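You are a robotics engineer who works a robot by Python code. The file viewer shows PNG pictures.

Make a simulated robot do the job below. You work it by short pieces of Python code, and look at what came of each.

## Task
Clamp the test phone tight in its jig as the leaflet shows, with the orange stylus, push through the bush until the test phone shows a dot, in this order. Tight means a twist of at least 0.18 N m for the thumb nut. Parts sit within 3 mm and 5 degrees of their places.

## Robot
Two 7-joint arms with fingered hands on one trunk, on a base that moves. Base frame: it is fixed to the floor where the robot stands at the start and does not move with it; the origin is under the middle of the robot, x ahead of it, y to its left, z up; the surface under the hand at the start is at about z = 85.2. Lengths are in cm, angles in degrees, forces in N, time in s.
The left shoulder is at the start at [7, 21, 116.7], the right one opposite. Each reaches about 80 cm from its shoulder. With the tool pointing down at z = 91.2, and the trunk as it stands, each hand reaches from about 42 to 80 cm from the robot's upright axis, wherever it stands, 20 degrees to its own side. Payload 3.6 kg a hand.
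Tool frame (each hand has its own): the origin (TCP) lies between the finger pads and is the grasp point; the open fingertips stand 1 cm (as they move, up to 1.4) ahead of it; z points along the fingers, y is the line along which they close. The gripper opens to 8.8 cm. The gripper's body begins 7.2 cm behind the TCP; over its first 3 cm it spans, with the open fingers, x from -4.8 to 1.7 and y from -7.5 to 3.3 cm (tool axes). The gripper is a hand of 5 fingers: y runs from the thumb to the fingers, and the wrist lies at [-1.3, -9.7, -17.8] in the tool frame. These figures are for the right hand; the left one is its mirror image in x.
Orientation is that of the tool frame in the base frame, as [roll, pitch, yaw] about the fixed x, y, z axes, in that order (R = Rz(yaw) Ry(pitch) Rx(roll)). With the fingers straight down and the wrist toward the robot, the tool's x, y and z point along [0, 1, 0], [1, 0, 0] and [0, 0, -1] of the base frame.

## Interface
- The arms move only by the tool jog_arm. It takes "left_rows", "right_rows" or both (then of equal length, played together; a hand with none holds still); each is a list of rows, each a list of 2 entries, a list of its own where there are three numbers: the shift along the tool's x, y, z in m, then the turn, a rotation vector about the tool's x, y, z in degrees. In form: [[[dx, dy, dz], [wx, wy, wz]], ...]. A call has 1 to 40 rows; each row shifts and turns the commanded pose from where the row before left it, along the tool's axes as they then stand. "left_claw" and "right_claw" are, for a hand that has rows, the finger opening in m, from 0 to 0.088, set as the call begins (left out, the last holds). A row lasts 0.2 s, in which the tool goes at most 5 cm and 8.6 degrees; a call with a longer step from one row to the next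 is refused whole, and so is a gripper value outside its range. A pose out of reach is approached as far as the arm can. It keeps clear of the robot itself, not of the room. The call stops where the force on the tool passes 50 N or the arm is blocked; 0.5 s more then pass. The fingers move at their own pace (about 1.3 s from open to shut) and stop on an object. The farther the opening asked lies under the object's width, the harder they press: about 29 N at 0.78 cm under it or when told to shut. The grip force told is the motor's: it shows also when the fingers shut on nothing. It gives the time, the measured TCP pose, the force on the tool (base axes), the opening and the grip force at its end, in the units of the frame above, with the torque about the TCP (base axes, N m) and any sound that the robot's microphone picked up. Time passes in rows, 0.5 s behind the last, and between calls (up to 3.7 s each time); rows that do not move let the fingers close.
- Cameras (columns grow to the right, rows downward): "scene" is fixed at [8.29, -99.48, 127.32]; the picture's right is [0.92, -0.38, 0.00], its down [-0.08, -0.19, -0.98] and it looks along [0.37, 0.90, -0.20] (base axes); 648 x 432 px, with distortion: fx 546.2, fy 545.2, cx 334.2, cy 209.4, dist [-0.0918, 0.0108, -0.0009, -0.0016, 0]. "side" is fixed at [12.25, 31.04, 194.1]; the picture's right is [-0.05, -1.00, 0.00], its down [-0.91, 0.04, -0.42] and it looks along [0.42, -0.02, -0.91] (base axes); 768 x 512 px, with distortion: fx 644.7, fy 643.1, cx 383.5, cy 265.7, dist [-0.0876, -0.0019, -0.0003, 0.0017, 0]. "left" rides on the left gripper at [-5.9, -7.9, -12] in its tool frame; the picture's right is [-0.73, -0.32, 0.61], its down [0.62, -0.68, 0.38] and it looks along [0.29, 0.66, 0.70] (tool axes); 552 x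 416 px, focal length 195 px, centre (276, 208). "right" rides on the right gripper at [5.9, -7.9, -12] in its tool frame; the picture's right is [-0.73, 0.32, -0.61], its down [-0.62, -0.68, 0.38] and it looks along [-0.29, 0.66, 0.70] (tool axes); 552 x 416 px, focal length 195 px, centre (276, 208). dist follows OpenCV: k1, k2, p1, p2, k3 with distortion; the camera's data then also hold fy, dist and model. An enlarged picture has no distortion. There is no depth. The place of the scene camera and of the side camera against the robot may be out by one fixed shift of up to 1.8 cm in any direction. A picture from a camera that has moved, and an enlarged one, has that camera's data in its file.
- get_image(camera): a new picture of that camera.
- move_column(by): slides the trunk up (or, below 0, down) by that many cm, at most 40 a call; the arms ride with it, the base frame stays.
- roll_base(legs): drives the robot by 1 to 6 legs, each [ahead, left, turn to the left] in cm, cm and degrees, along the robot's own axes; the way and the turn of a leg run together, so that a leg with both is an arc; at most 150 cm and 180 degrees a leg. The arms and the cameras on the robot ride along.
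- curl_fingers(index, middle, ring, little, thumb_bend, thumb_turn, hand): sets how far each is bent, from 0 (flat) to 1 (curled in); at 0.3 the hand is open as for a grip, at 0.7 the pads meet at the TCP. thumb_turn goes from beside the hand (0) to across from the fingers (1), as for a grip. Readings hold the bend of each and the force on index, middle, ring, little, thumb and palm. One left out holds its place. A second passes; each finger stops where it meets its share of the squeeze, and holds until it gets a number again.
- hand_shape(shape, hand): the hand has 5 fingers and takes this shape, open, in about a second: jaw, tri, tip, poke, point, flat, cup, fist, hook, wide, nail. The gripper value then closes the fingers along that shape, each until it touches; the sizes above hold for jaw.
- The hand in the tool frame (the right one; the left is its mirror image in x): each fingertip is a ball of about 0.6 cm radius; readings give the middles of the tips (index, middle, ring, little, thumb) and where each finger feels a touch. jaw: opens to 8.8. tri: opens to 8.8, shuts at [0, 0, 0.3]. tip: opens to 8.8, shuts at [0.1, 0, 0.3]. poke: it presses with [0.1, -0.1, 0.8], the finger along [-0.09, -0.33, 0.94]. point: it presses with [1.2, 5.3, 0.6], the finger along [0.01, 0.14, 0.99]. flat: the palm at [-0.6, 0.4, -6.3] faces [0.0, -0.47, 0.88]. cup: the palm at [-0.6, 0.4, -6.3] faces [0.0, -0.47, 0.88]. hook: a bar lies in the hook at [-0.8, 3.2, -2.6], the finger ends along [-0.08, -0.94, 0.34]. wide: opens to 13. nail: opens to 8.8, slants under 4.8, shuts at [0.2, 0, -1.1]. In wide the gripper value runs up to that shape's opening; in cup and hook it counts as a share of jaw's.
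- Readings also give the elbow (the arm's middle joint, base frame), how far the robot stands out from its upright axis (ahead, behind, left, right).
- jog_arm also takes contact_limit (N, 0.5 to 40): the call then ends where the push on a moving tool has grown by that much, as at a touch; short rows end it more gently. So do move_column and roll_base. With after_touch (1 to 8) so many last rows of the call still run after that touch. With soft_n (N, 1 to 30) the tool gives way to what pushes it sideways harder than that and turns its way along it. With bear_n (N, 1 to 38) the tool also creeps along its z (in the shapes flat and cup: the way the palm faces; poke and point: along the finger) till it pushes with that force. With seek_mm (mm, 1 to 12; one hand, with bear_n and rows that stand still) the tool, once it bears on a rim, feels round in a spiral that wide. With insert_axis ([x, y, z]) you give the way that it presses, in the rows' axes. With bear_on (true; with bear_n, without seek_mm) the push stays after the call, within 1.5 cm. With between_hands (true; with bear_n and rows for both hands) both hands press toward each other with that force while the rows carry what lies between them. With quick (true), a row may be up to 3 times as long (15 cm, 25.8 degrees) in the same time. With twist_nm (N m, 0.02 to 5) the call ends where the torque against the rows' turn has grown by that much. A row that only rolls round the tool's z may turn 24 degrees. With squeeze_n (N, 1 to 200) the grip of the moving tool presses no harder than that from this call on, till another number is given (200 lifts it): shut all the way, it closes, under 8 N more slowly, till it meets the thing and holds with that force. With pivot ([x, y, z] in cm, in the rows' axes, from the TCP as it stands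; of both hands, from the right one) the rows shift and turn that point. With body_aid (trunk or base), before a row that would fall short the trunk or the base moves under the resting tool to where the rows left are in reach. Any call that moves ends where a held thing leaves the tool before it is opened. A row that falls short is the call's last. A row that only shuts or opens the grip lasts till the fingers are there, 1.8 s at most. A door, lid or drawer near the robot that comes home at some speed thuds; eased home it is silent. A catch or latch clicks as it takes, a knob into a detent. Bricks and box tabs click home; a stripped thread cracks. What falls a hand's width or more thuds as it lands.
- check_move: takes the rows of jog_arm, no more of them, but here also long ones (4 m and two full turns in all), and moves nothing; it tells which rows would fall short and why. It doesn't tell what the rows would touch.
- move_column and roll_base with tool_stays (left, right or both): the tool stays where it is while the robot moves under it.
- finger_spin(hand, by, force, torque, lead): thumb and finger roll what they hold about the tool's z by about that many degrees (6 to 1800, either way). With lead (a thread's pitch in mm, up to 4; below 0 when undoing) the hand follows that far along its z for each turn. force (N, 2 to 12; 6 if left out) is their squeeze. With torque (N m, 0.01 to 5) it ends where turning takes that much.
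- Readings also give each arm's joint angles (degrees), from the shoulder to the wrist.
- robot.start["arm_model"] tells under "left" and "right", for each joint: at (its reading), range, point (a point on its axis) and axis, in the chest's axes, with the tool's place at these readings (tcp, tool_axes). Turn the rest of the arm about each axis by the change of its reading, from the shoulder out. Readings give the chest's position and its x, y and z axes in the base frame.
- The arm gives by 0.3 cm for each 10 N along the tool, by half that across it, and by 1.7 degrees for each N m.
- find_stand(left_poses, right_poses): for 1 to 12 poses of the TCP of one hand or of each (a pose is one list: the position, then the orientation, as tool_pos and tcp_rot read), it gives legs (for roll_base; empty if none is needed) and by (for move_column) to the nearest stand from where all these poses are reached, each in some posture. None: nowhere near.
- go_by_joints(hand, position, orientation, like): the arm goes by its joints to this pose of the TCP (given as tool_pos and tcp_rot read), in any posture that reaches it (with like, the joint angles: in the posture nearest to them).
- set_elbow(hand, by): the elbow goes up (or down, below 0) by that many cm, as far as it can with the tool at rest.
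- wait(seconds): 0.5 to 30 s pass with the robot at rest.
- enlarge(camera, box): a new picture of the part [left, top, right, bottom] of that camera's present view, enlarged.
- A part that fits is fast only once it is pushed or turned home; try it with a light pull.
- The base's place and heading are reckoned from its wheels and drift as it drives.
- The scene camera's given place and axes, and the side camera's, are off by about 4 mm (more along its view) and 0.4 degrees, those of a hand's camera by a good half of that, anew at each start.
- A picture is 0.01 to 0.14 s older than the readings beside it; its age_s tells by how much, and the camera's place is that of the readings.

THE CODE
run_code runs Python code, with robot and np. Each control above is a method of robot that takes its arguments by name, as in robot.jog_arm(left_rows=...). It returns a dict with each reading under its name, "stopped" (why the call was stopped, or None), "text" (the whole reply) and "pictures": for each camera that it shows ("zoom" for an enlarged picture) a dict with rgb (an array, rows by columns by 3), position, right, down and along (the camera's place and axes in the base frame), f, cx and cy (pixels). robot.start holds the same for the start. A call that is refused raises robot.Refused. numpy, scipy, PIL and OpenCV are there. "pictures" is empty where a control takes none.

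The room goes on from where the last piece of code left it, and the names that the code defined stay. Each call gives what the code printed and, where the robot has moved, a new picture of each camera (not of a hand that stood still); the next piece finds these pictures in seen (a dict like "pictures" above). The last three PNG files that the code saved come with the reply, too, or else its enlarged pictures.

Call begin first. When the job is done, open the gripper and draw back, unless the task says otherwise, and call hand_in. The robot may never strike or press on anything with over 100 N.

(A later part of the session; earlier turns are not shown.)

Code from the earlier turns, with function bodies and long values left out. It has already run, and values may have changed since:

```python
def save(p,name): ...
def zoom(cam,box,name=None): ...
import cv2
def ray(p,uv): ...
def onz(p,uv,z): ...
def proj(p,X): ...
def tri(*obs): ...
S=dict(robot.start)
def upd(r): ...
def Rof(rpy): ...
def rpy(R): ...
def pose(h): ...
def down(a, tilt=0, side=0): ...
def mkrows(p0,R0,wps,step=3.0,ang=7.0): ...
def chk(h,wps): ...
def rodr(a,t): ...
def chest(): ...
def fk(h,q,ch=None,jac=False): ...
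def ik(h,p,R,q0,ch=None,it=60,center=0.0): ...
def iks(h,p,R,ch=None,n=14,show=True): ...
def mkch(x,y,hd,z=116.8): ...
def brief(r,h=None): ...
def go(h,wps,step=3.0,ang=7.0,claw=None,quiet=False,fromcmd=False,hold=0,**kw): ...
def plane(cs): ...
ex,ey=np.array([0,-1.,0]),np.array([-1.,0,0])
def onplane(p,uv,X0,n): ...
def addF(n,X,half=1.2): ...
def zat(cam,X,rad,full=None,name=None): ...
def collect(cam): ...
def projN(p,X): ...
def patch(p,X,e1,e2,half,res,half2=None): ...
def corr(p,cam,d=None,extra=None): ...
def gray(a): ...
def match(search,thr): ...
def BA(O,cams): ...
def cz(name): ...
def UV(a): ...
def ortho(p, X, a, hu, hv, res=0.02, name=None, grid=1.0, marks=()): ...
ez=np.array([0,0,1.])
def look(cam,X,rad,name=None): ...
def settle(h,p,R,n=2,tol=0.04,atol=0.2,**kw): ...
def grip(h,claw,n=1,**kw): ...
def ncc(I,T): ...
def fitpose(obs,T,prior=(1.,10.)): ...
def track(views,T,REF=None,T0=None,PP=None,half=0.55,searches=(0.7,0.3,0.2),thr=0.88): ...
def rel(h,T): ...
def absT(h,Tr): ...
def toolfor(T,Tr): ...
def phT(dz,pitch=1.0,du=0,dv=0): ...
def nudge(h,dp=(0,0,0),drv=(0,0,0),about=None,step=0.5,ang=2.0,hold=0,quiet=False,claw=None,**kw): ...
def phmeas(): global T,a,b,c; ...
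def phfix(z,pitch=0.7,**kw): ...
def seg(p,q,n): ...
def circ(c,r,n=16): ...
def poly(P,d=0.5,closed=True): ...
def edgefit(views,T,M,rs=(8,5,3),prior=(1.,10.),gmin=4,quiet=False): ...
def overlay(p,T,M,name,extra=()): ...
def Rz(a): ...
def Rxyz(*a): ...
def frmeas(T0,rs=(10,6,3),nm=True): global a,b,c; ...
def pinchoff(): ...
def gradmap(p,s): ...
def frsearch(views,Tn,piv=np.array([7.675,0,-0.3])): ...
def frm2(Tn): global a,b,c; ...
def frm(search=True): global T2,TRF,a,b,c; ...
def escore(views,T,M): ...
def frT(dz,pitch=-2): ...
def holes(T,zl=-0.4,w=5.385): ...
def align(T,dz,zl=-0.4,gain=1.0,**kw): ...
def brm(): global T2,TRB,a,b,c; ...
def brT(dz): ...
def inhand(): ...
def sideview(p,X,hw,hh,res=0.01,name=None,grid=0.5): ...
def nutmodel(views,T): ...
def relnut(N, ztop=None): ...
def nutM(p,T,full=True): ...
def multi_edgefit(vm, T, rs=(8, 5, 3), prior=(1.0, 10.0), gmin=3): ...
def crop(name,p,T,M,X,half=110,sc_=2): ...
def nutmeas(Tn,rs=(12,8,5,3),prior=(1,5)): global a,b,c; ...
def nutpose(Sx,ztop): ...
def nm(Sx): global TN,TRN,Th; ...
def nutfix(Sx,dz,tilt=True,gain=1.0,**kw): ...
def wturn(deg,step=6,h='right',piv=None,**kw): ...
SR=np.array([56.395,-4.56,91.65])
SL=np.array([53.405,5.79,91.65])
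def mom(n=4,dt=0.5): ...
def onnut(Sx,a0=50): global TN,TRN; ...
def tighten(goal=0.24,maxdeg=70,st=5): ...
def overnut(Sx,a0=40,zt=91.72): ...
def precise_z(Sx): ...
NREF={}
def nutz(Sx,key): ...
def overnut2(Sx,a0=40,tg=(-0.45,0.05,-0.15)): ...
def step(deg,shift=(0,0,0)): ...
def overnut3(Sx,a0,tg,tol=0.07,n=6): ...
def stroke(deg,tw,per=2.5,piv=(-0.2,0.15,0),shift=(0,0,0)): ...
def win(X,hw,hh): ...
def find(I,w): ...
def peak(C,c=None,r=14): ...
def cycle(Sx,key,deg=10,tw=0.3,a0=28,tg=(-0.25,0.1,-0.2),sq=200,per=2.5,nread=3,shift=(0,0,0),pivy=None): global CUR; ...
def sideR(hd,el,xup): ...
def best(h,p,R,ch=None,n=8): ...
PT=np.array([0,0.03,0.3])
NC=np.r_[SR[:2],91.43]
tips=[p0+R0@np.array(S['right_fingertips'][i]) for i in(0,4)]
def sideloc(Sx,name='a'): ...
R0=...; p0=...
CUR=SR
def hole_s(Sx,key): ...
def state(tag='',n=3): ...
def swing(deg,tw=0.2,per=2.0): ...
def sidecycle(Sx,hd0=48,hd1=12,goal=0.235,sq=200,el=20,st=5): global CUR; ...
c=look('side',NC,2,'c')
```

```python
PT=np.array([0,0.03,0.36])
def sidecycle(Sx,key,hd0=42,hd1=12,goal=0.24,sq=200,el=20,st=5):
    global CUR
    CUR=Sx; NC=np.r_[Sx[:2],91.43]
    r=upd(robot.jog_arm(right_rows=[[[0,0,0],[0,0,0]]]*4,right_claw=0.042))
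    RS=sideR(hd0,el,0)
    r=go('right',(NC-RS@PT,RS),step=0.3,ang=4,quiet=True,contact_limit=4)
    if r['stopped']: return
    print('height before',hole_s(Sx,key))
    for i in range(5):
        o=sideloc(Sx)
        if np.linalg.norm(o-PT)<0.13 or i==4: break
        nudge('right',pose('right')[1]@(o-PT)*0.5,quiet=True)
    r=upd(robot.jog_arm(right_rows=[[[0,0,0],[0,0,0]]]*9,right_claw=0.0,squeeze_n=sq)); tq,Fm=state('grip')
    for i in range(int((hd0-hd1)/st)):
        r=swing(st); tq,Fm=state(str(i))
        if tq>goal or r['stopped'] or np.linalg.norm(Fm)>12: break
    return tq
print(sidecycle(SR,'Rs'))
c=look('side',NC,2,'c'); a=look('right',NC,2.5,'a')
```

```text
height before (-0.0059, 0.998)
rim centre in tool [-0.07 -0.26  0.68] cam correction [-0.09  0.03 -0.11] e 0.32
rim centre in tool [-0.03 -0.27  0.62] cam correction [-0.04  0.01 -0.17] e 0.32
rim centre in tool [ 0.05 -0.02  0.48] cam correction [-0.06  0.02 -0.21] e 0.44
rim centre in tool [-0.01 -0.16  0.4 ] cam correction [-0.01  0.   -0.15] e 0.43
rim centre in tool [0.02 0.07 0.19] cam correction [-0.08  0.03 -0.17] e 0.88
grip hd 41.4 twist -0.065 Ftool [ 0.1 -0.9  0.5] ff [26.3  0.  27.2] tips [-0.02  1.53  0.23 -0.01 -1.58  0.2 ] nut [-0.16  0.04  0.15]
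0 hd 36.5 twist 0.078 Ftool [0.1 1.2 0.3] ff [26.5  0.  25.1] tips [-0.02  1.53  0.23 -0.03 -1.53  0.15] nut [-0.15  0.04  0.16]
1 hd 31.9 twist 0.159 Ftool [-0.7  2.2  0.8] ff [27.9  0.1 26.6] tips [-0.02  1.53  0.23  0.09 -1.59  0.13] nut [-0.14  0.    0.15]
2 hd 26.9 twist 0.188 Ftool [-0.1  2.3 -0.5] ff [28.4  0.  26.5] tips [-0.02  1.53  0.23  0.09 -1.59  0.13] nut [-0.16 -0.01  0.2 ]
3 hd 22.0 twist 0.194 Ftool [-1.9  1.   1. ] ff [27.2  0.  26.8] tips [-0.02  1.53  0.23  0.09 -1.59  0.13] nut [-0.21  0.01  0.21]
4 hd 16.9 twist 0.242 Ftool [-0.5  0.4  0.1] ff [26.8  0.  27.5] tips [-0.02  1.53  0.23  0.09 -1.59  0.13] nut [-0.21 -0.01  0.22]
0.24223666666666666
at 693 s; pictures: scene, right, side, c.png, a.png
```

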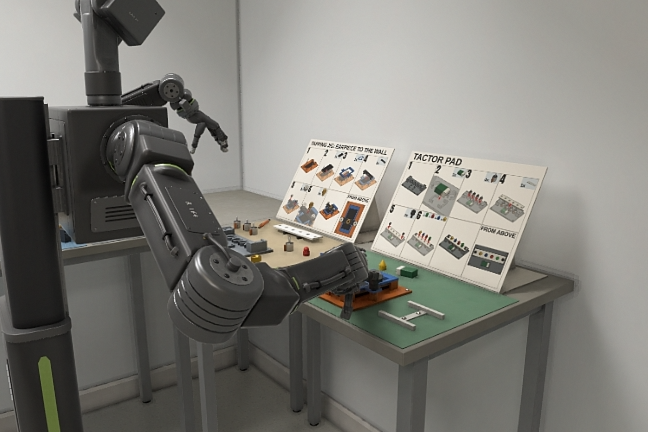

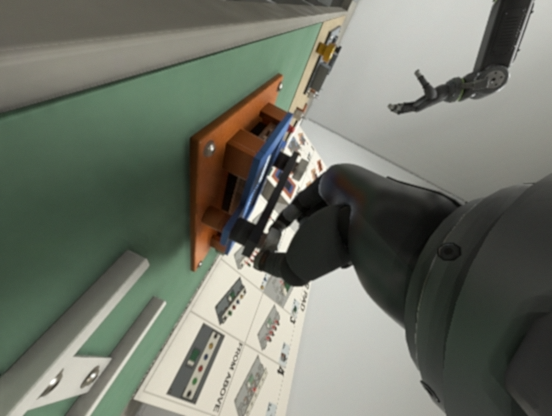

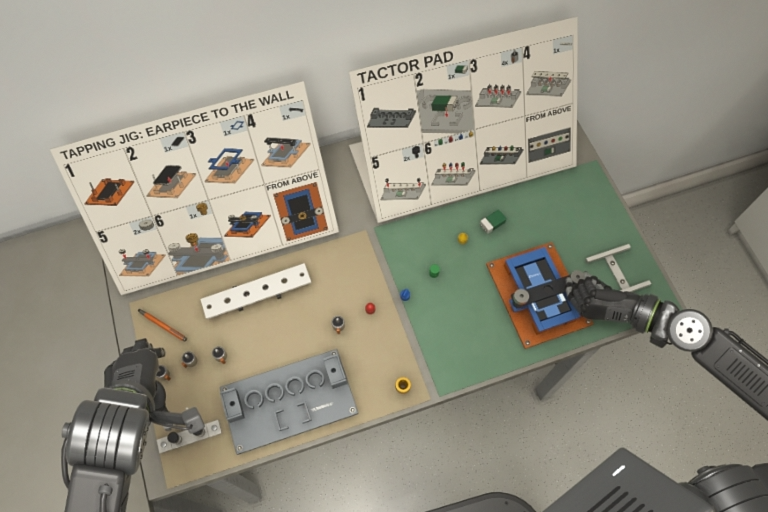

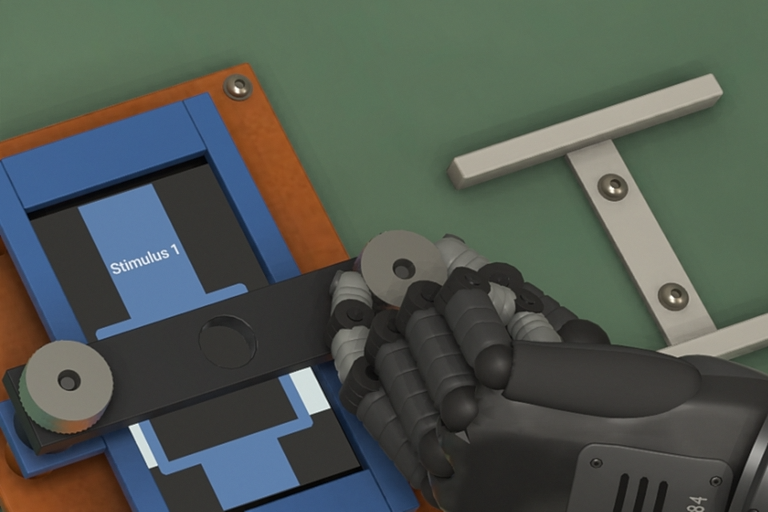

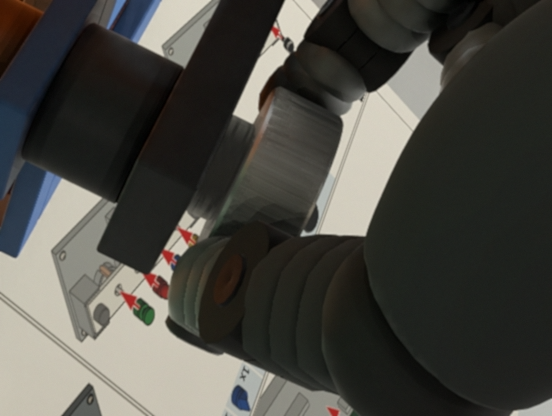

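```python
state('last')
r=upd(robot.jog_arm(right_rows=[[[0,0,0],[0,0,0]]]*6,right_claw=0.042)); brief(r,'right')
r=nudge('right',(0,0,4),step=0.6,contact_limit=6)
print(chk('right',[(np.r_[SL[:2],95.4]-sideR(44,20,0)@PT,sideR(44,20,0))]))
```

```text
last hd 16.9 twist 0.256 Ftool [-1.3 -1.1  0.9] ff [26.7  0.  27.7] tips [-0.02  1.53  0.23  0.09 -1.59  0.13] nut [-0.21 -0.01  0.22]
right p [56.1, -4.56, 91.37] rot [177.7, 70.1, -165.8] F [-0.7, 0.2, 0.1] M [-0.02, 0.01, 0.03] open 4.24 grip 0.2 ff [0.0, 0.0, 0.0, 0.0, 0.0, 0.0]
  > right joints allow a turn about the tool's z of: [120.0, -100.0]
right p [56.05, -4.5, 95.2] rot [177.7, 70.0, -165.8] F [0.5, 0.2, -0.6] M [-0.01, -0.02, 0.01] open 4.24 grip 0.1 ff [0.0, 0.0, 0.1, 0.1, 0.0, 0.1]
  > right joints allow a turn about the tool's z of: [120.0, -100.0]
every row is in reach
right fingertips at the last pose, as now bent (base frame): [[51.7, 7.5, 95.5], [51.0, 2.7, 97.7], [51.1, 2.4, 99.2], [51.0, 2.2, 100.2], [55.4, 3.4, 95.6]]
None
at 699 s; pictures: scene, right, side
```

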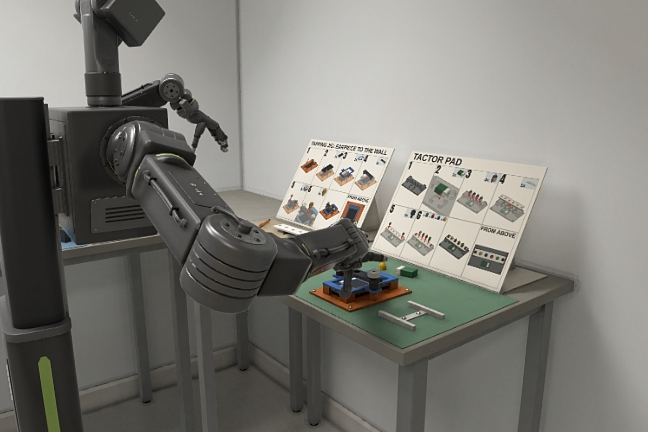

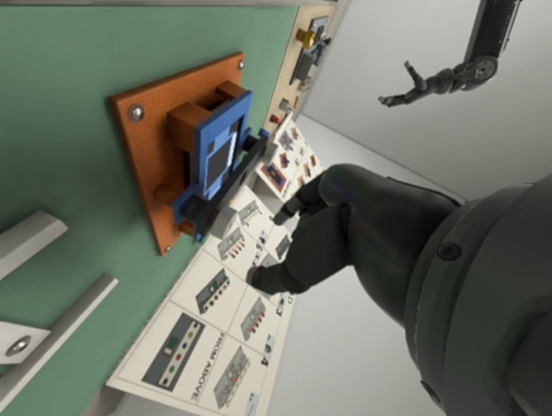

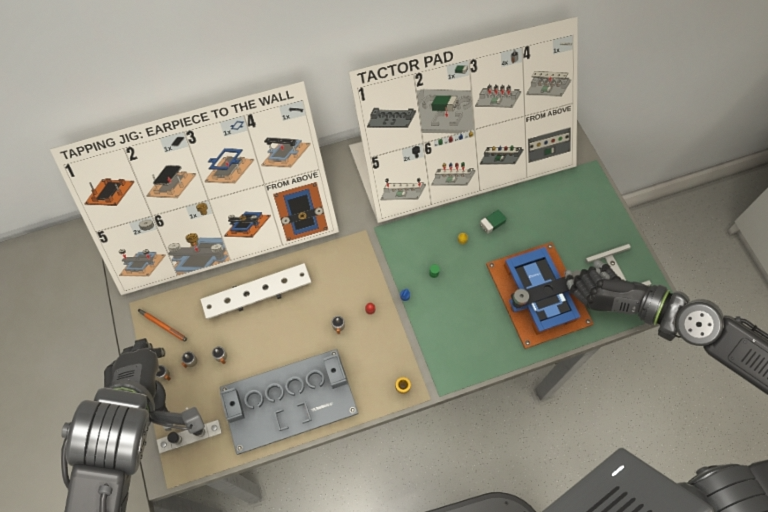

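```python
RS=sideR(42,20,0)
r=go('right',(np.r_[SL[:2],95.6]-RS@PT,RS),step=1.5,ang=4,contact_limit=8)
a=look('right',np.r_[SL[:2],92.5],6,'a')
b=look('side',np.r_[SL[:2],92.5],8,'b')
c=look('scene',np.r_[SL[:2],92.5],8,'c')
print(S['right_joint angles'])
```

```text
right p [53.23, 5.38, 95.75] rot [-179.7, 69.6, -138.1] F [-1.0, 0.1, -0.1] M [0.01, 0.0, 0.02] open 4.24 grip 0.0 ff [0.0, 0.0, 0.0, 0.0, 0.0, 0.1]
  > right joints allow a turn about the tool's z of: [160.0, -130.0]
[9.6, 58.4, -20.1, 117.0, 114.1, -40.9, -136.1]
at 704 s; pictures: scene, right, side, a.png, b.png, c.png
```

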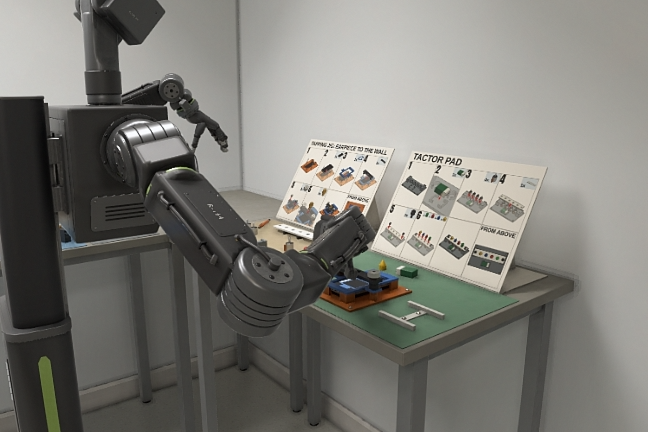

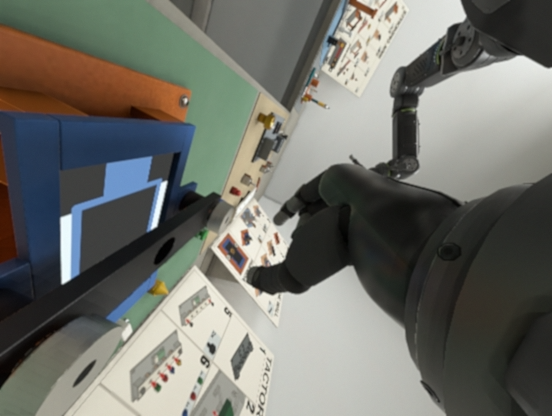

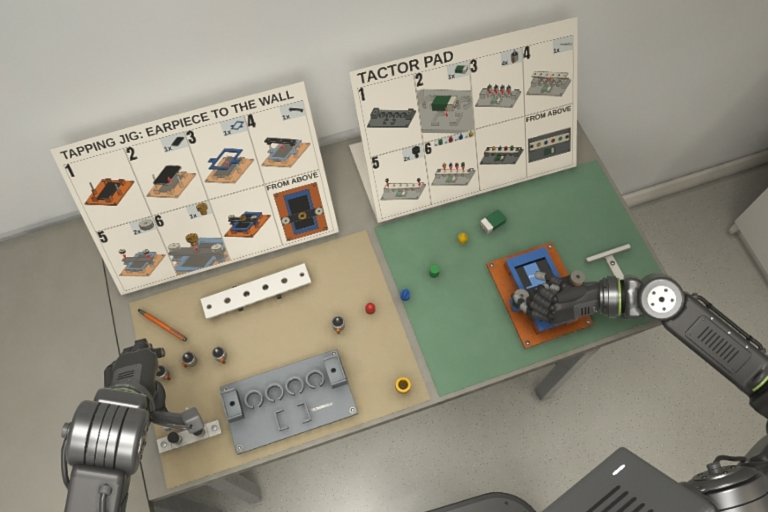

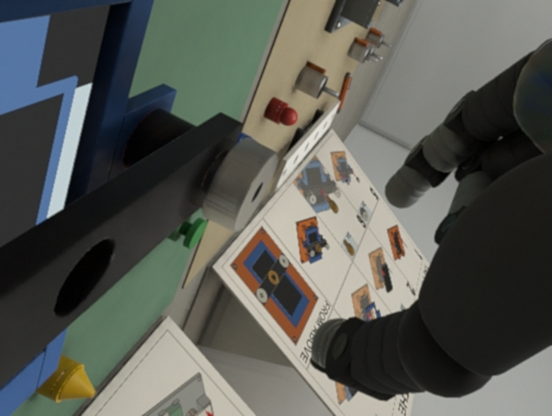

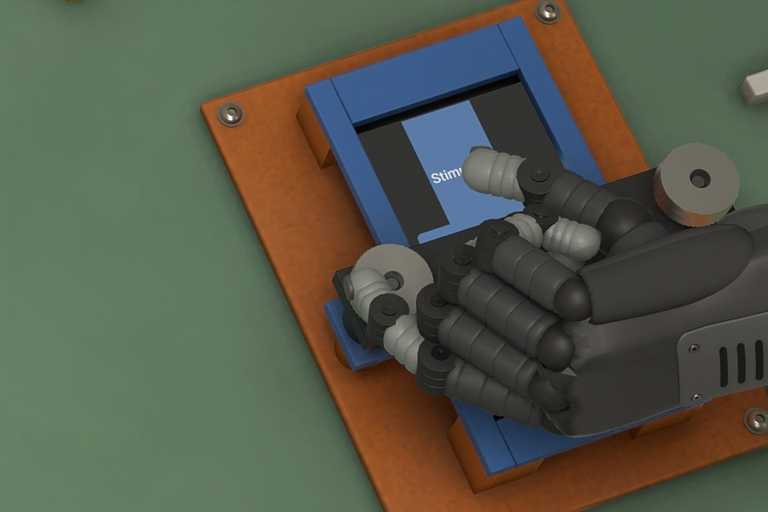

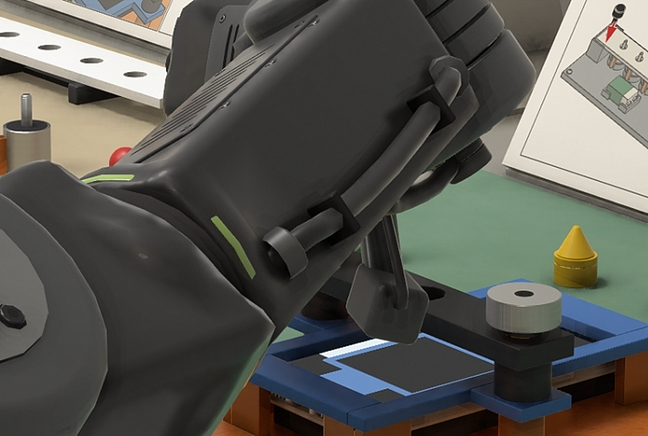

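```python
print(a['position'])
r=go('right',(np.r_[SL[:2],92.6]-RS@PT,RS),step=0.4,ang=4,contact_limit=4)
a=look('right',np.r_[SL[:2],91.5],5,'a')
b=look('side',np.r_[SL[:2],91.5],8,'b')
c=look('scene',np.r_[SL[:2],91.5],10,'c')
print(a['position'])
```

```text
[48.69 -9.48 94.55]
right p [53.33, 5.43, 92.88] rot [179.8, 70.1, -137.9] F [0.0, 0.6, 0.2] M [0.0, 0.03, 0.0] open 4.24 grip 0.0 ff [0.0, 0.0, 0.0, 0.1, 0.0, 0.0]
  > right joints allow a turn about the tool's z of: [160.0, -120.0]
[48.87 -9.32 91.51]
at 706 s; pictures: scene, right, side, a.png, b.png, c.png
```

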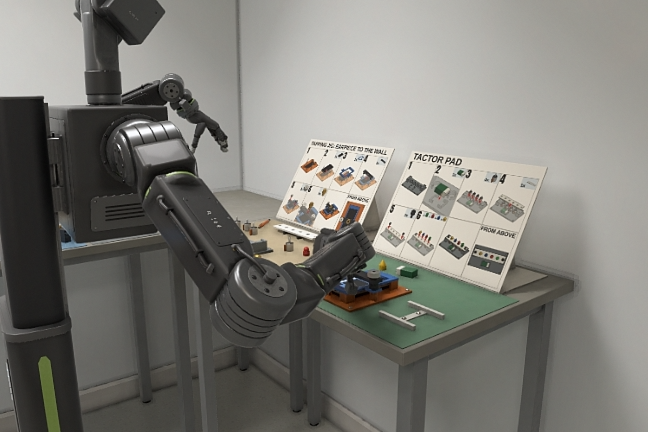

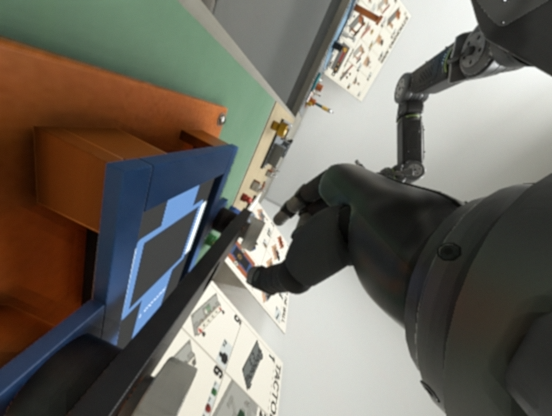

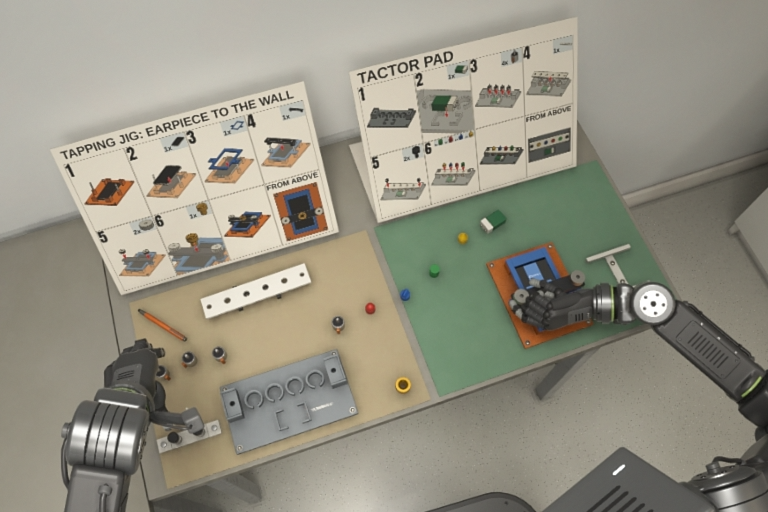

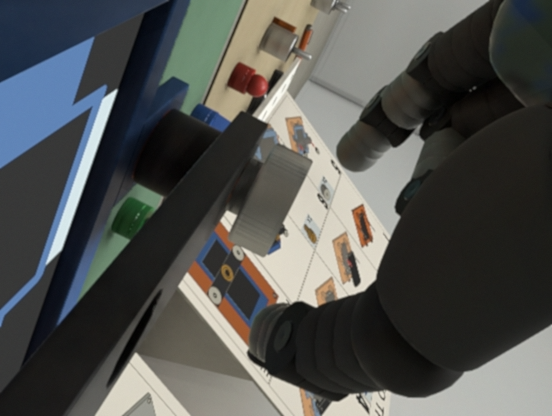

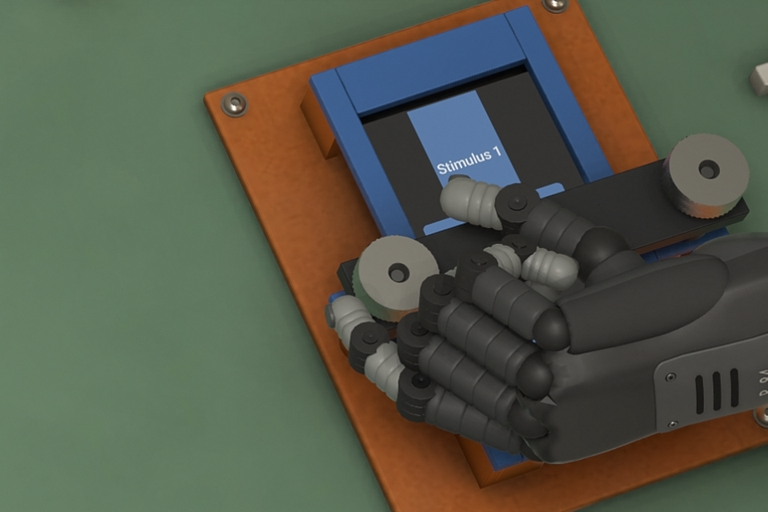

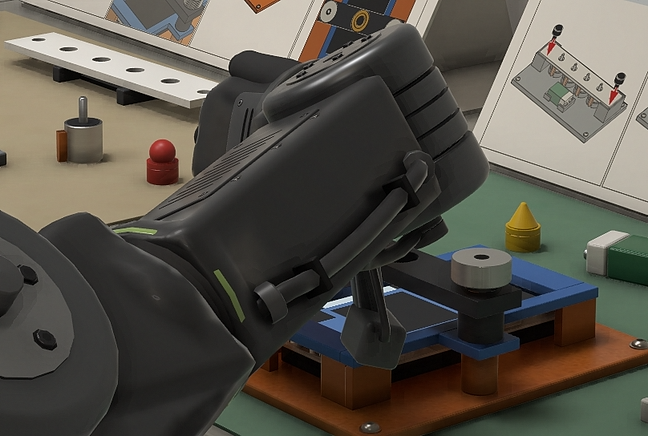

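```python
tq=sidecycle(SL,'Ls',hd0=42,hd1=12,goal=0.235)
b=look('side',np.r_[SL[:2],91.5],8,'b')
```

```text
height before (0.0006, 0.999)
rim centre in tool [ 0.04 -0.23  0.24] cam correction [-0.01  0.   -0.1 ] e 0.23
rim centre in tool [0.04 0.03 0.34] cam correction [-0.05  0.02 -0.09] e 0.2
grip hd 42.3 twist 0.006 Ftool [-1.3 -1.2  5.1] ff [25.8  0.  26.4] tips [ 0.03  1.53  0.3   0.   -1.51  0.22] nut [-0.02 -0.02  0.05]
0 hd 37.3 twist 0.119 Ftool [-2.3  0.4  5.3] ff [25.3  0.  25.9] tips [ 0.03  1.53  0.3   0.   -1.51  0.22] nut [-0.02 -0.01  0.06]
1 hd 32.6 twist 0.209 Ftool [-2.6  1.8  6.3] ff [25.   0.  26.3] tips [ 0.03  1.53  0.3  -0.14 -1.41  0.21] nut [-0.01 -0.01  0.03]
2 hd 27.4 twist 0.226 Ftool [-2.3  1.   7.2] ff [24.6  0.  26.9] tips [-0.04  1.41  0.27  0.01 -1.58  0.16] nut [ 0.03 -0.02 -0.  ]
3 hd 22.3 twist 0.240 Ftool [-2.3  1.2  6.7] ff [25.6  0.  27.2] tips [-0.04  1.41  0.27  0.01 -1.52  0.22] nut [ 0.03 -0.   -0.04]
at 723 s; pictures: scene, right, side, a.png, b.png
```

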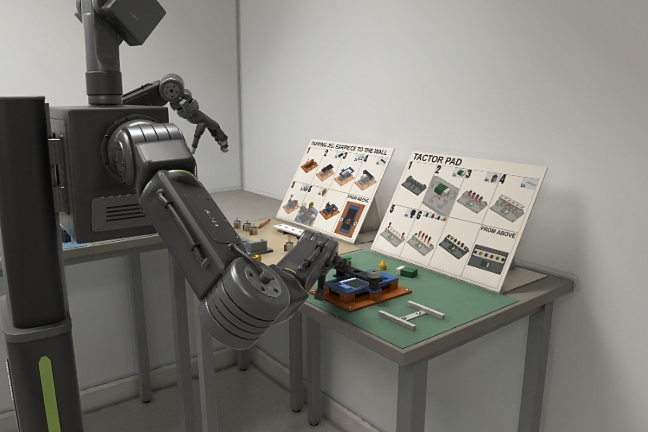

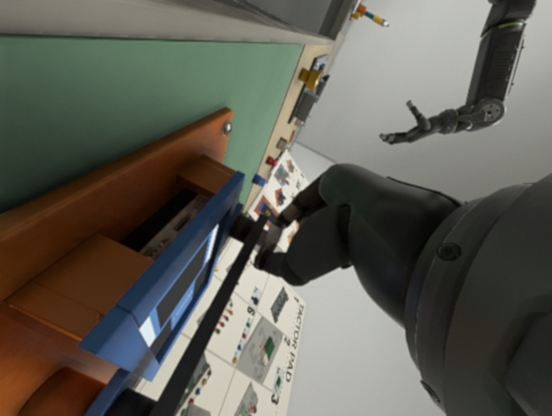

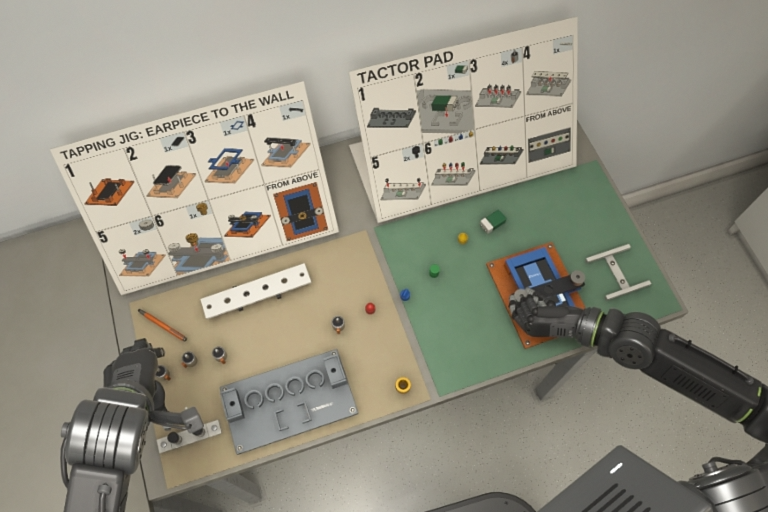

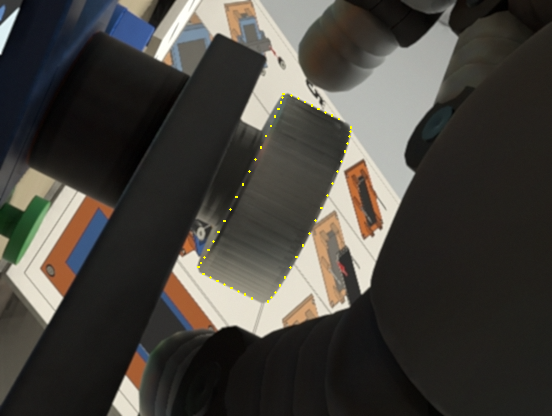

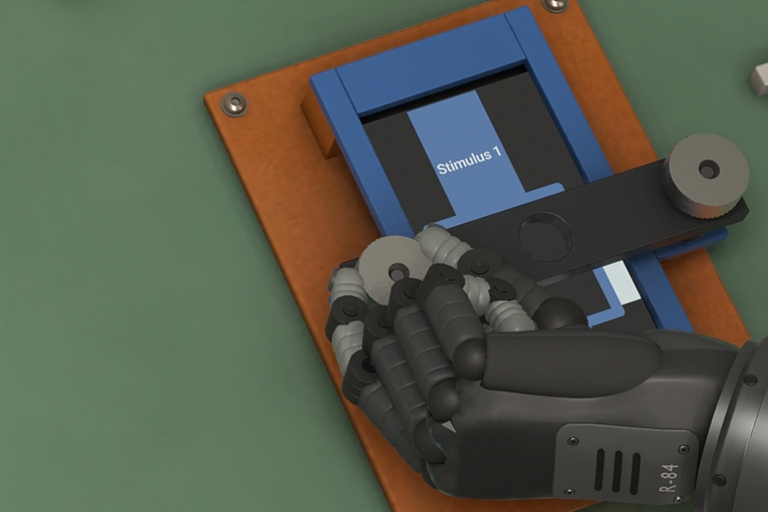

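```python
state('left final',6)
r=upd(robot.jog_arm(right_rows=[[[0,0,0],[0,0,0]]]*6,right_claw=0.042)); brief(r,'right')
print(mom(3))
r=nudge('right',(0,0,4.5),step=0.6,contact_limit=6)
RS=sideR(38,20,0)
r=go('right',(np.r_[SR[:2],95.8]-RS@PT,RS),step=1.5,ang=4,contact_limit=8)
print('heights',hole_s(SL,'Ls'))
```

```text
left final hd 22.3 twist 0.220 Ftool [-2.7  1.   7.3] ff [25.8  0.1 27.4] tips [-0.07  1.55  0.29  0.01 -1.52  0.22] nut [ 0.03  0.01 -0.05]
right p [53.47, 5.82, 91.48] rot [-178.9, 69.9, -156.1] F [0.0, 0.5, 0.6] M [0.0, -0.04, -0.01] open 4.19 grip 0.0 ff [0.0, 0.0, 0.0, 0.1, 0.1, 0.0]
  > right joints allow a turn about the tool's z of: [210.0, -90.0]
(array([ 0.01, -0.01, -0.01]), array([0.02, 0.  , 0.01]), array([ 0.03, -0.63, -0.27]))
right p [53.1, 5.54, 96.03] rot [179.9, 70.1, -158.1] F [0.9, -0.3, 0.3] M [-0.02, 0.01, 0.01] open 4.19 grip 0.0 ff [0.1, 0.0, 0.0, 0.1, 0.1, 0.0]
  > right joints allow a turn about the tool's z of: [140.0, -140.0]
right p [56.22, -4.71, 95.88] rot [-179.9, 70.1, -142.0] F [1.0, 0.5, -0.1] M [-0.02, 0.03, 0.01] open 4.19 grip 0.2 ff [0.0, 0.1, 0.0, 0.1, 0.0, 0.1]
  > right joints allow a turn about the tool's z of: [180.0, -190.0]
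heights (-0.0009, 1.0)
at 739 s; pictures: scene, right, side, 1405_zoom.png
```

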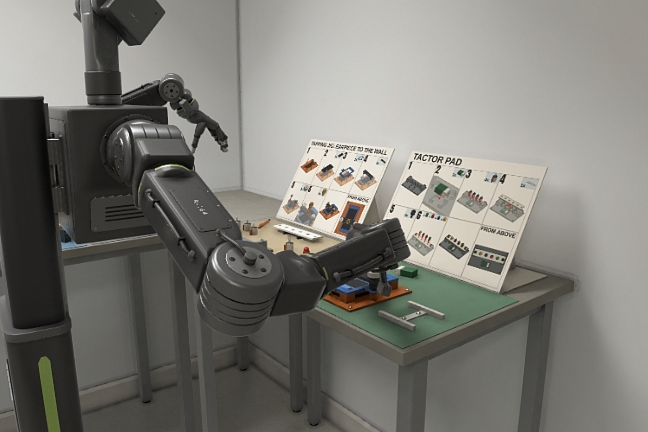

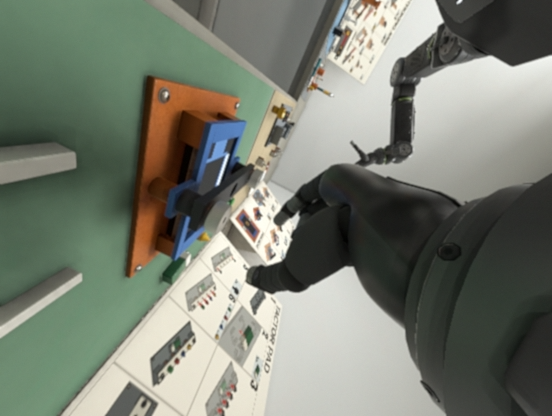

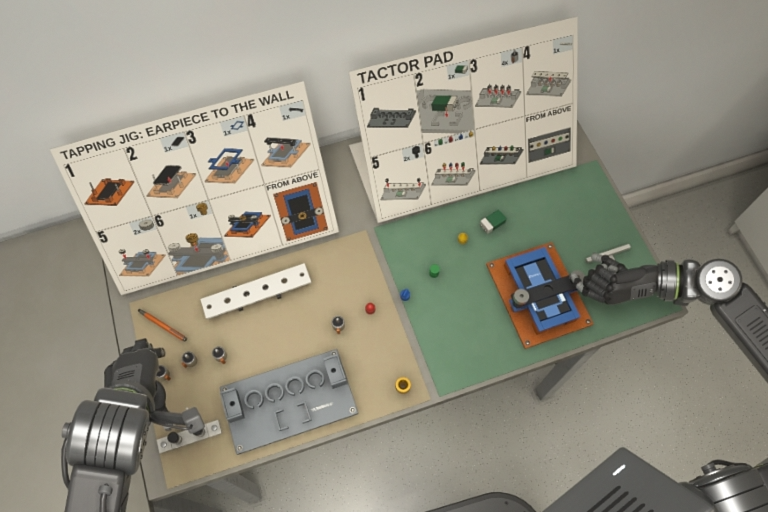

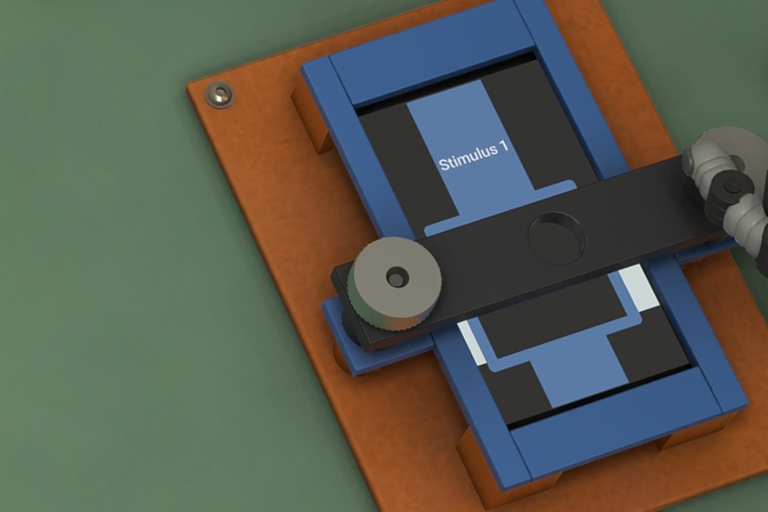

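```python
r=go('right',(np.r_[SR[:2],92.4]-RS@PT,RS),step=0.4,ang=4,contact_limit=4)
if not r['stopped']:
    tq=sidecycle(SR,'Rs',hd0=38,hd1=13,goal=0.235)
    state('right final',6)
```

```text
right p [56.1, -4.82, 92.62] rot [-179.6, 70.1, -141.8] F [-0.5, -0.7, 0.2] M [-0.03, -0.01, 0.0] open 4.19 grip 0.0 ff [0.0, 0.0, 0.1, 0.0, 0.0, 0.1]
  > right joints allow a turn about the tool's z of: [190.0, -190.0]
height before (-0.008, 0.998)
rim centre in tool [0.31 0.22 0.26] cam correction [-0.16  0.06 -0.19] e 0.37
rim centre in tool [-0.19 -0.02  0.43] cam correction [ 0.02 -0.01 -0.1 ] e 0.41
rim centre in tool [-0.19 -0.01  0.43] cam correction [ 0.03 -0.01 -0.1 ] e 0.35
rim centre in tool [0.14 0.18 0.28] cam correction [-0.12  0.05 -0.16] e 0.33
rim centre in tool [-0.    0.07  0.34] cam correction [-0.08  0.03 -0.12] e 0.44
grip hd 38.4 twist 0.017 Ftool [-1.7 -1.3  4.8] ff [26.   0.1 27.1] tips [-0.05  1.5   0.31  0.01 -1.67  0.19] nut [-0.11  0.    0.21]
0 hd 33.4 twist 0.088 Ftool [-1.6 -1.7  5.2] ff [25.7  0.  28.3] tips [ 0.    1.56  0.36  0.01 -1.67  0.19] nut [-0.11 -0.    0.23]
1 hd 28.5 twist 0.084 Ftool [-0.7 -0.   0.5] ff [25.6  0.  25.8] tips [ 0.    1.56  0.36  0.01 -1.67  0.19] nut [-0.05  0.05  0.17]
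2 hd 23.7 twist 0.176 Ftool [-0.6 -1.6  0.9] ff [26.   0.  27.4] tips [ 0.03  1.35  0.25 -0.05 -1.63  0.38] nut [-0.01 -0.11  0.26]
3 hd 18.8 twist 0.224 Ftool [-1.9  0.5  3.3] ff [26.9  0.1 27.7] tips [ 0.03  1.35  0.25 -0.05 -1.63  0.38] nut [-0.17 -0.11  0.35]
4 hd 13.9 twist 0.232 Ftool [-1.2 -1.5  3. ] ff [26.5  0.1 28.4] tips [ 0.03  1.35  0.25 -0.05 -1.63  0.38] nut [-0.15 -0.11  0.35]
right final hd 13.9 twist 0.214 Ftool [-0.4 -1.4  2.7] ff [26.6  0.  28.5] tips [ 0.03  1.35  0.25 -0.05 -1.63  0.38] nut [-0.15 -0.11  0.35]
at 766 s; pictures: scene, right, side, a.png
```

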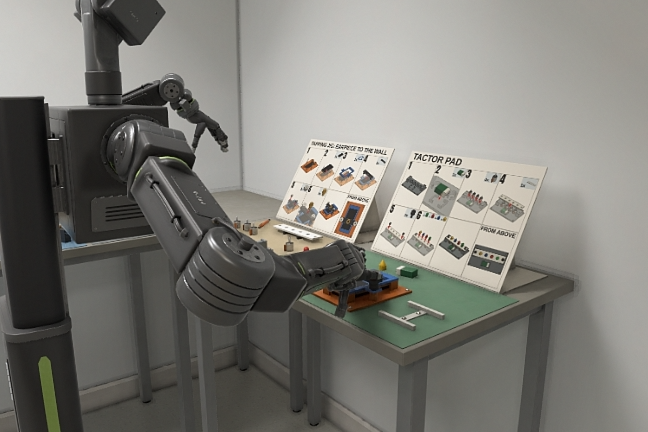

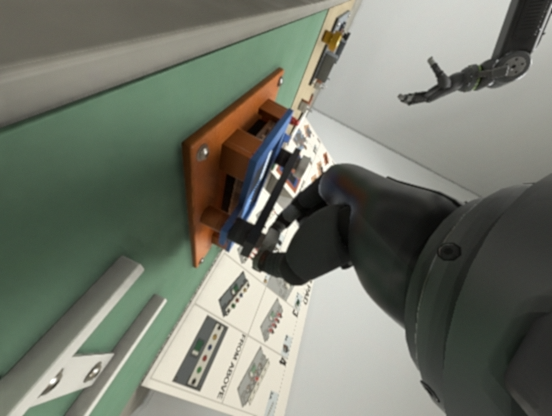

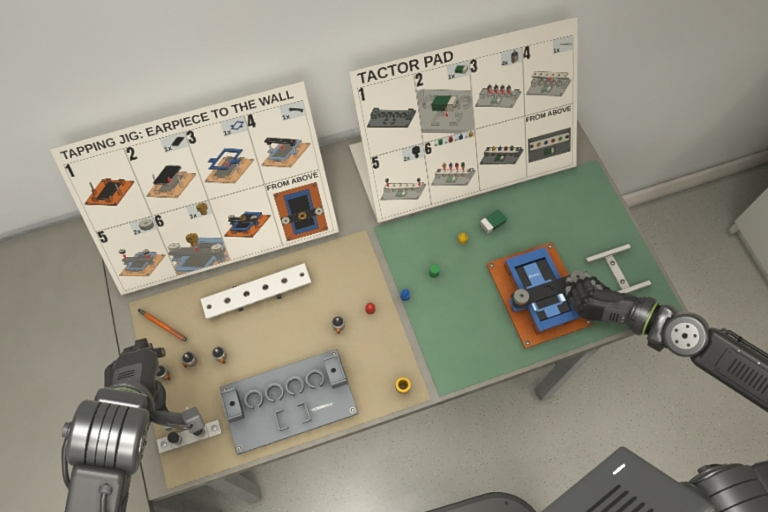

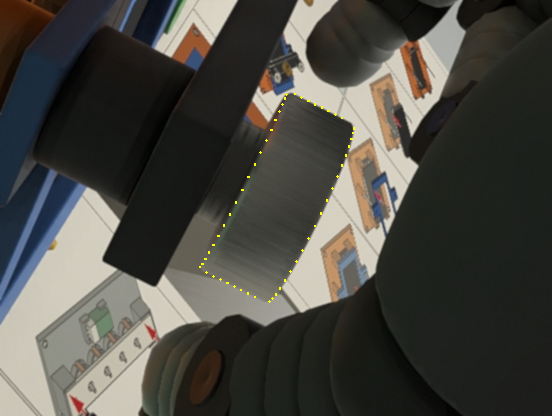

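```python
r=swing(4); state('right +4',6); print(S['right_joint angles'])
```

```text
right +4 hd 9.7 twist 0.238 Ftool [-0.4 -0.5  1.1] ff [28.2  0.1 29.1] tips [-0.01  1.31  0.27  0.14 -1.67  0.29] nut [-0.1   0.    0.34]
[-2.3, 78.6, -29.6, 122.3, 112.3, 5.4, -126.7]
at 769 s; pictures: scene, right, side
```

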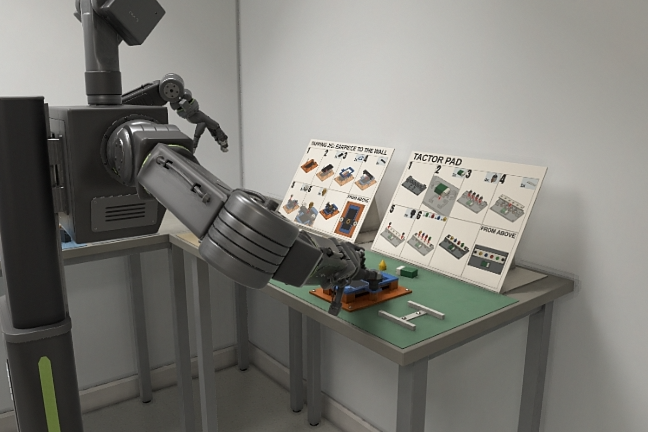

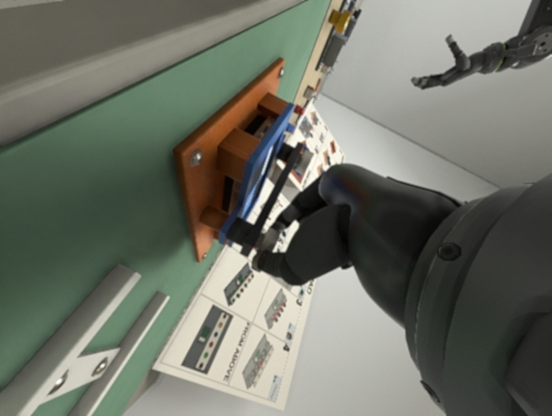

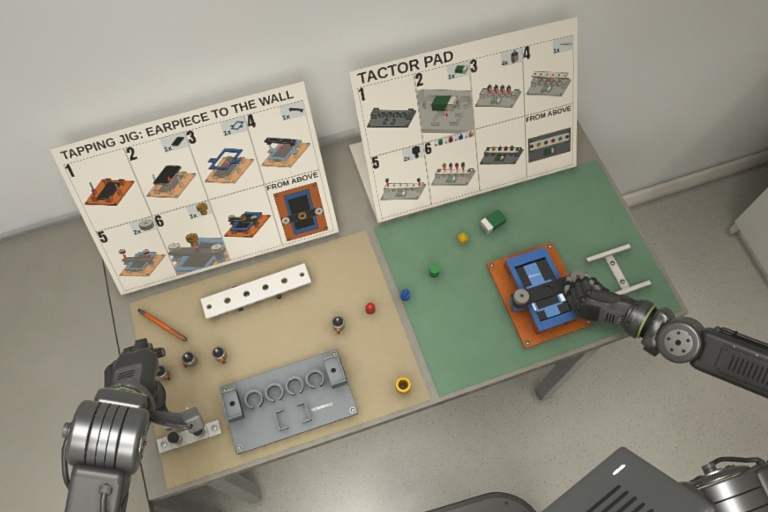

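```python
r=upd(robot.jog_arm(right_rows=[[[0,0,0],[0,0,0]]]*6,right_claw=0.042)); brief(r,'right')
r=nudge('right',(0,0,4.5),step=0.6,contact_limit=6)
RS=sideR(42,20,0)
r=go('right',(np.r_[SL[:2],95.8]-RS@PT,RS),step=1.5,ang=4,contact_limit=8)
print('R height',hole_s(SR,'Rs'))
if not r['stopped']:
    r=go('right',(np.r_[SL[:2],92.4]-RS@PT,RS),step=0.4,ang=4,contact_limit=4)
if not r['stopped']:
    tq=sidecycle(SL,'Ls',hd0=42,hd1=17,goal=0.25)
    state('left final',6)
```

```text
right p [56.1, -4.66, 91.51] rot [179.7, 69.8, -170.9] F [-1.2, 0.8, 0.4] M [-0.04, 0.0, 0.0] open 4.24 grip 0.1 ff [0.0, 0.1, 0.1, 0.0, 0.1, 0.1]
  > right joints allow a turn about the tool's z of: [0.0, 0.0]
right p [55.9, -4.56, 95.94] rot [179.7, 69.8, -170.9] F [0.1, 0.4, 0.7] M [0.03, -0.06, -0.01] open 4.24 grip 0.1 ff [0.1, 0.0, 0.0, 0.0, 0.1, 0.0]
  > right joints allow a turn about the tool's z of: [0.0, 0.0]
right p [53.43, 5.56, 95.91] rot [-179.7, 70.1, -138.1] F [0.2, 0.0, -0.8] M [0.0, 0.0, -0.02] open 4.23 grip 0.0 ff [0.1, 0.0, 0.0, 0.1, 0.0, 0.0]
  > right joints allow a turn about the tool's z of: [160.0, -130.0]
R height (-0.0087, 0.996)
right p [53.25, 5.67, 92.47] rot [-179.9, 69.9, -137.8] F [0.3, -0.4, 0.8] M [-0.02, 0.02, 0.0] open 4.23 grip 0.0 ff [0.0, 0.0, 0.1, 0.0, 0.0, 0.0]
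  > right joints allow a turn about the tool's z of: [160.0, -120.0]
height before (-0.0005, 1.0)
rim centre in tool [0.07 0.08 0.51] cam correction [-0.14  0.04 -0.11] e 0.33
rim centre in tool [ 0.12 -0.    0.39] cam correction [-0.05  0.02 -0.11] e 0.24
rim centre in tool [0.15 0.02 0.4 ] cam correction [-0.06  0.02 -0.12] e 0.26
rim centre in tool [ 0.08 -0.    0.4 ] cam correction [-0.06  0.02 -0.11] e 0.2
grip hd 42.2 twist 0.060 Ftool [-0.3 -0.1  0.1] ff [26.9  0.  27.1] tips [ 0.    1.53  0.31 -0.07 -1.6   0.25] nut [-0.15  0.    0.36]
0 hd 37.3 twist 0.174 Ftool [ 1.2  0.6 -0.1] ff [27.6  0.  27. ] tips [ 0.    1.53  0.31 -0.07 -1.6   0.25] nut [-0.11 -0.01  0.38]
1 hd 32.4 twist 0.092 Ftool [ 1.5  0.2 -5.1] ff [26.6  0.1 25.1] tips [ 0.    1.53  0.31  0.09 -1.61  0.24] nut [-0.19  0.05  0.65]
2 hd 27.3 twist 0.170 Ftool [ 1.6 -1.5 -5.4] ff [27.   0.  26.2] tips [ 0.05  1.34  0.3   0.09 -1.61  0.24] nut [-0.2   0.01  0.66]
3 hd 22.3 twist 0.234 Ftool [ 1.8  0.5 -6.3] ff [28.6  0.  26.3] tips [ 0.05  1.34  0.3   0.09 -1.61  0.24] nut [-0.17 -0.01  0.57]
4 hd 17.2 twist -0.007 Ftool [  4.    0.5 -11.6] ff [7.5 0.1 7.9] tips [-0.06  1.41  0.29  0.2  -1.62  0.21] nut [-0.19 -0.01  0.87]
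left final hd 17.1 twist -0.016 Ftool [  3.8   0.9 -10.6] ff [7.5 0.1 7.9] tips [-0.06  1.41  0.29  0.01 -1.6   0.09] nut [-0.25  0.02  0.93]
at 805 s; pictures: scene, right, side, a.png
```

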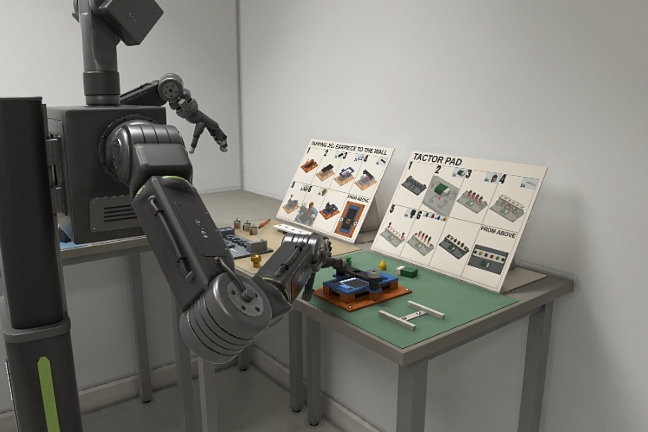

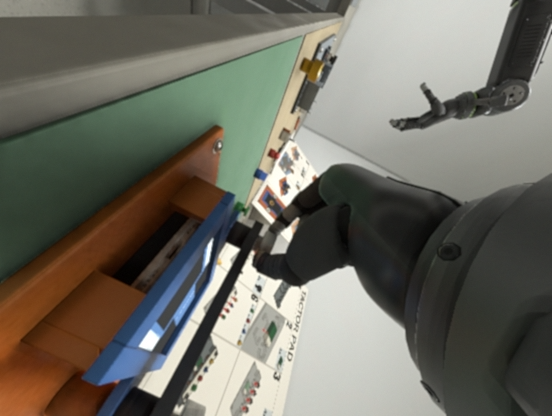

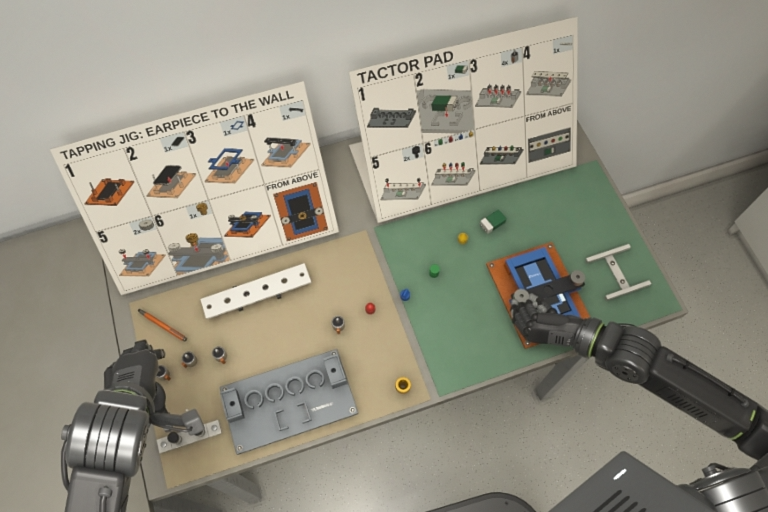

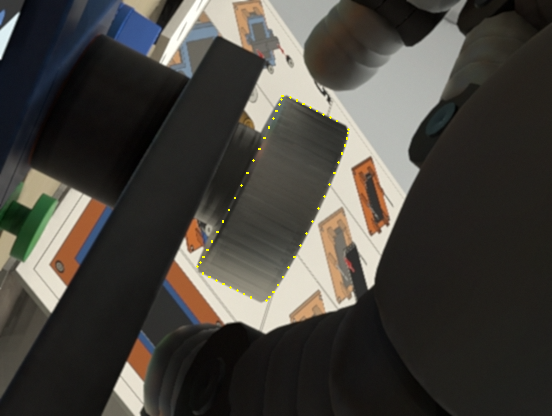

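```python
PT_old=PT.copy()
PT=np.array([0,0.03,0.15])
tq=sidecycle(SL,'Ls',hd0=42,hd1=22,goal=0.225)
state('left final',6)
```

```text
height before (-0.0025, 0.673)
rim centre in tool [ 0.06  0.63 -0.49] cam correction [-0.14  0.04  0.04] e 0.32
rim centre in tool [0.26 0.26 0.04] cam correction [-0.02  0.01 -0.18] e 0.34
rim centre in tool [ 0.02  0.16 -0.01] cam correction [-0.14  0.04 -0.05] e 0.23
rim centre in tool [-0.01  0.22 -0.02] cam correction [-0.15  0.04 -0.05] e 0.24
rim centre in tool [ 0.17  0.08 -0.04] cam correction [-0.18  0.06 -0.12] e 0.22
grip hd 42.1 twist 0.026 Ftool [-0.7 -2.1  0.8] ff [25.2  0.  27.3] tips [ 0.07  1.55  0.22 -0.01 -1.58  0.23] nut [ 0.02 -0.04 -0.01]
0 hd 36.9 twist -0.001 Ftool [-1.2 -1.6  3.3] ff [23.8  0.  25.8] tips [ 0.07  1.55  0.22 -0.02 -1.49  0.21] nut [-0.06  0.   -0.29]
1 hd 32.0 twist 0.060 Ftool [-2.2 -2.2  5.6] ff [23.3  0.  26.9] tips [ 0.07  1.46  0.26 -0.02 -1.49  0.21] nut [ 0.11 -0.   -0.3 ]
2 hd 27.3 twist 0.150 Ftool [-2.1 -4.3  8. ] ff [22.8  0.  29.4] tips [ 0.12  1.29  0.21 -0.11 -1.61  0.21] nut [ 0.17 -0.11 -0.2 ]
3 hd 22.4 twist 0.221 Ftool [-3.1 -2.1  9.9] ff [24.1  0.1 29.1] tips [ 0.12  1.29  0.21 -0.11 -1.61  0.21] nut [ 0.12 -0.13 -0.21]
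left final hd 22.4 twist 0.237 Ftool [-3.2 -1.8  9.1] ff [24.4  0.  29.9] tips [-0.02  1.29  0.19 -0.11 -1.61  0.21] nut [ 0.13 -0.1  -0.21]
at 831 s; pictures: scene, right, side, a.png
```

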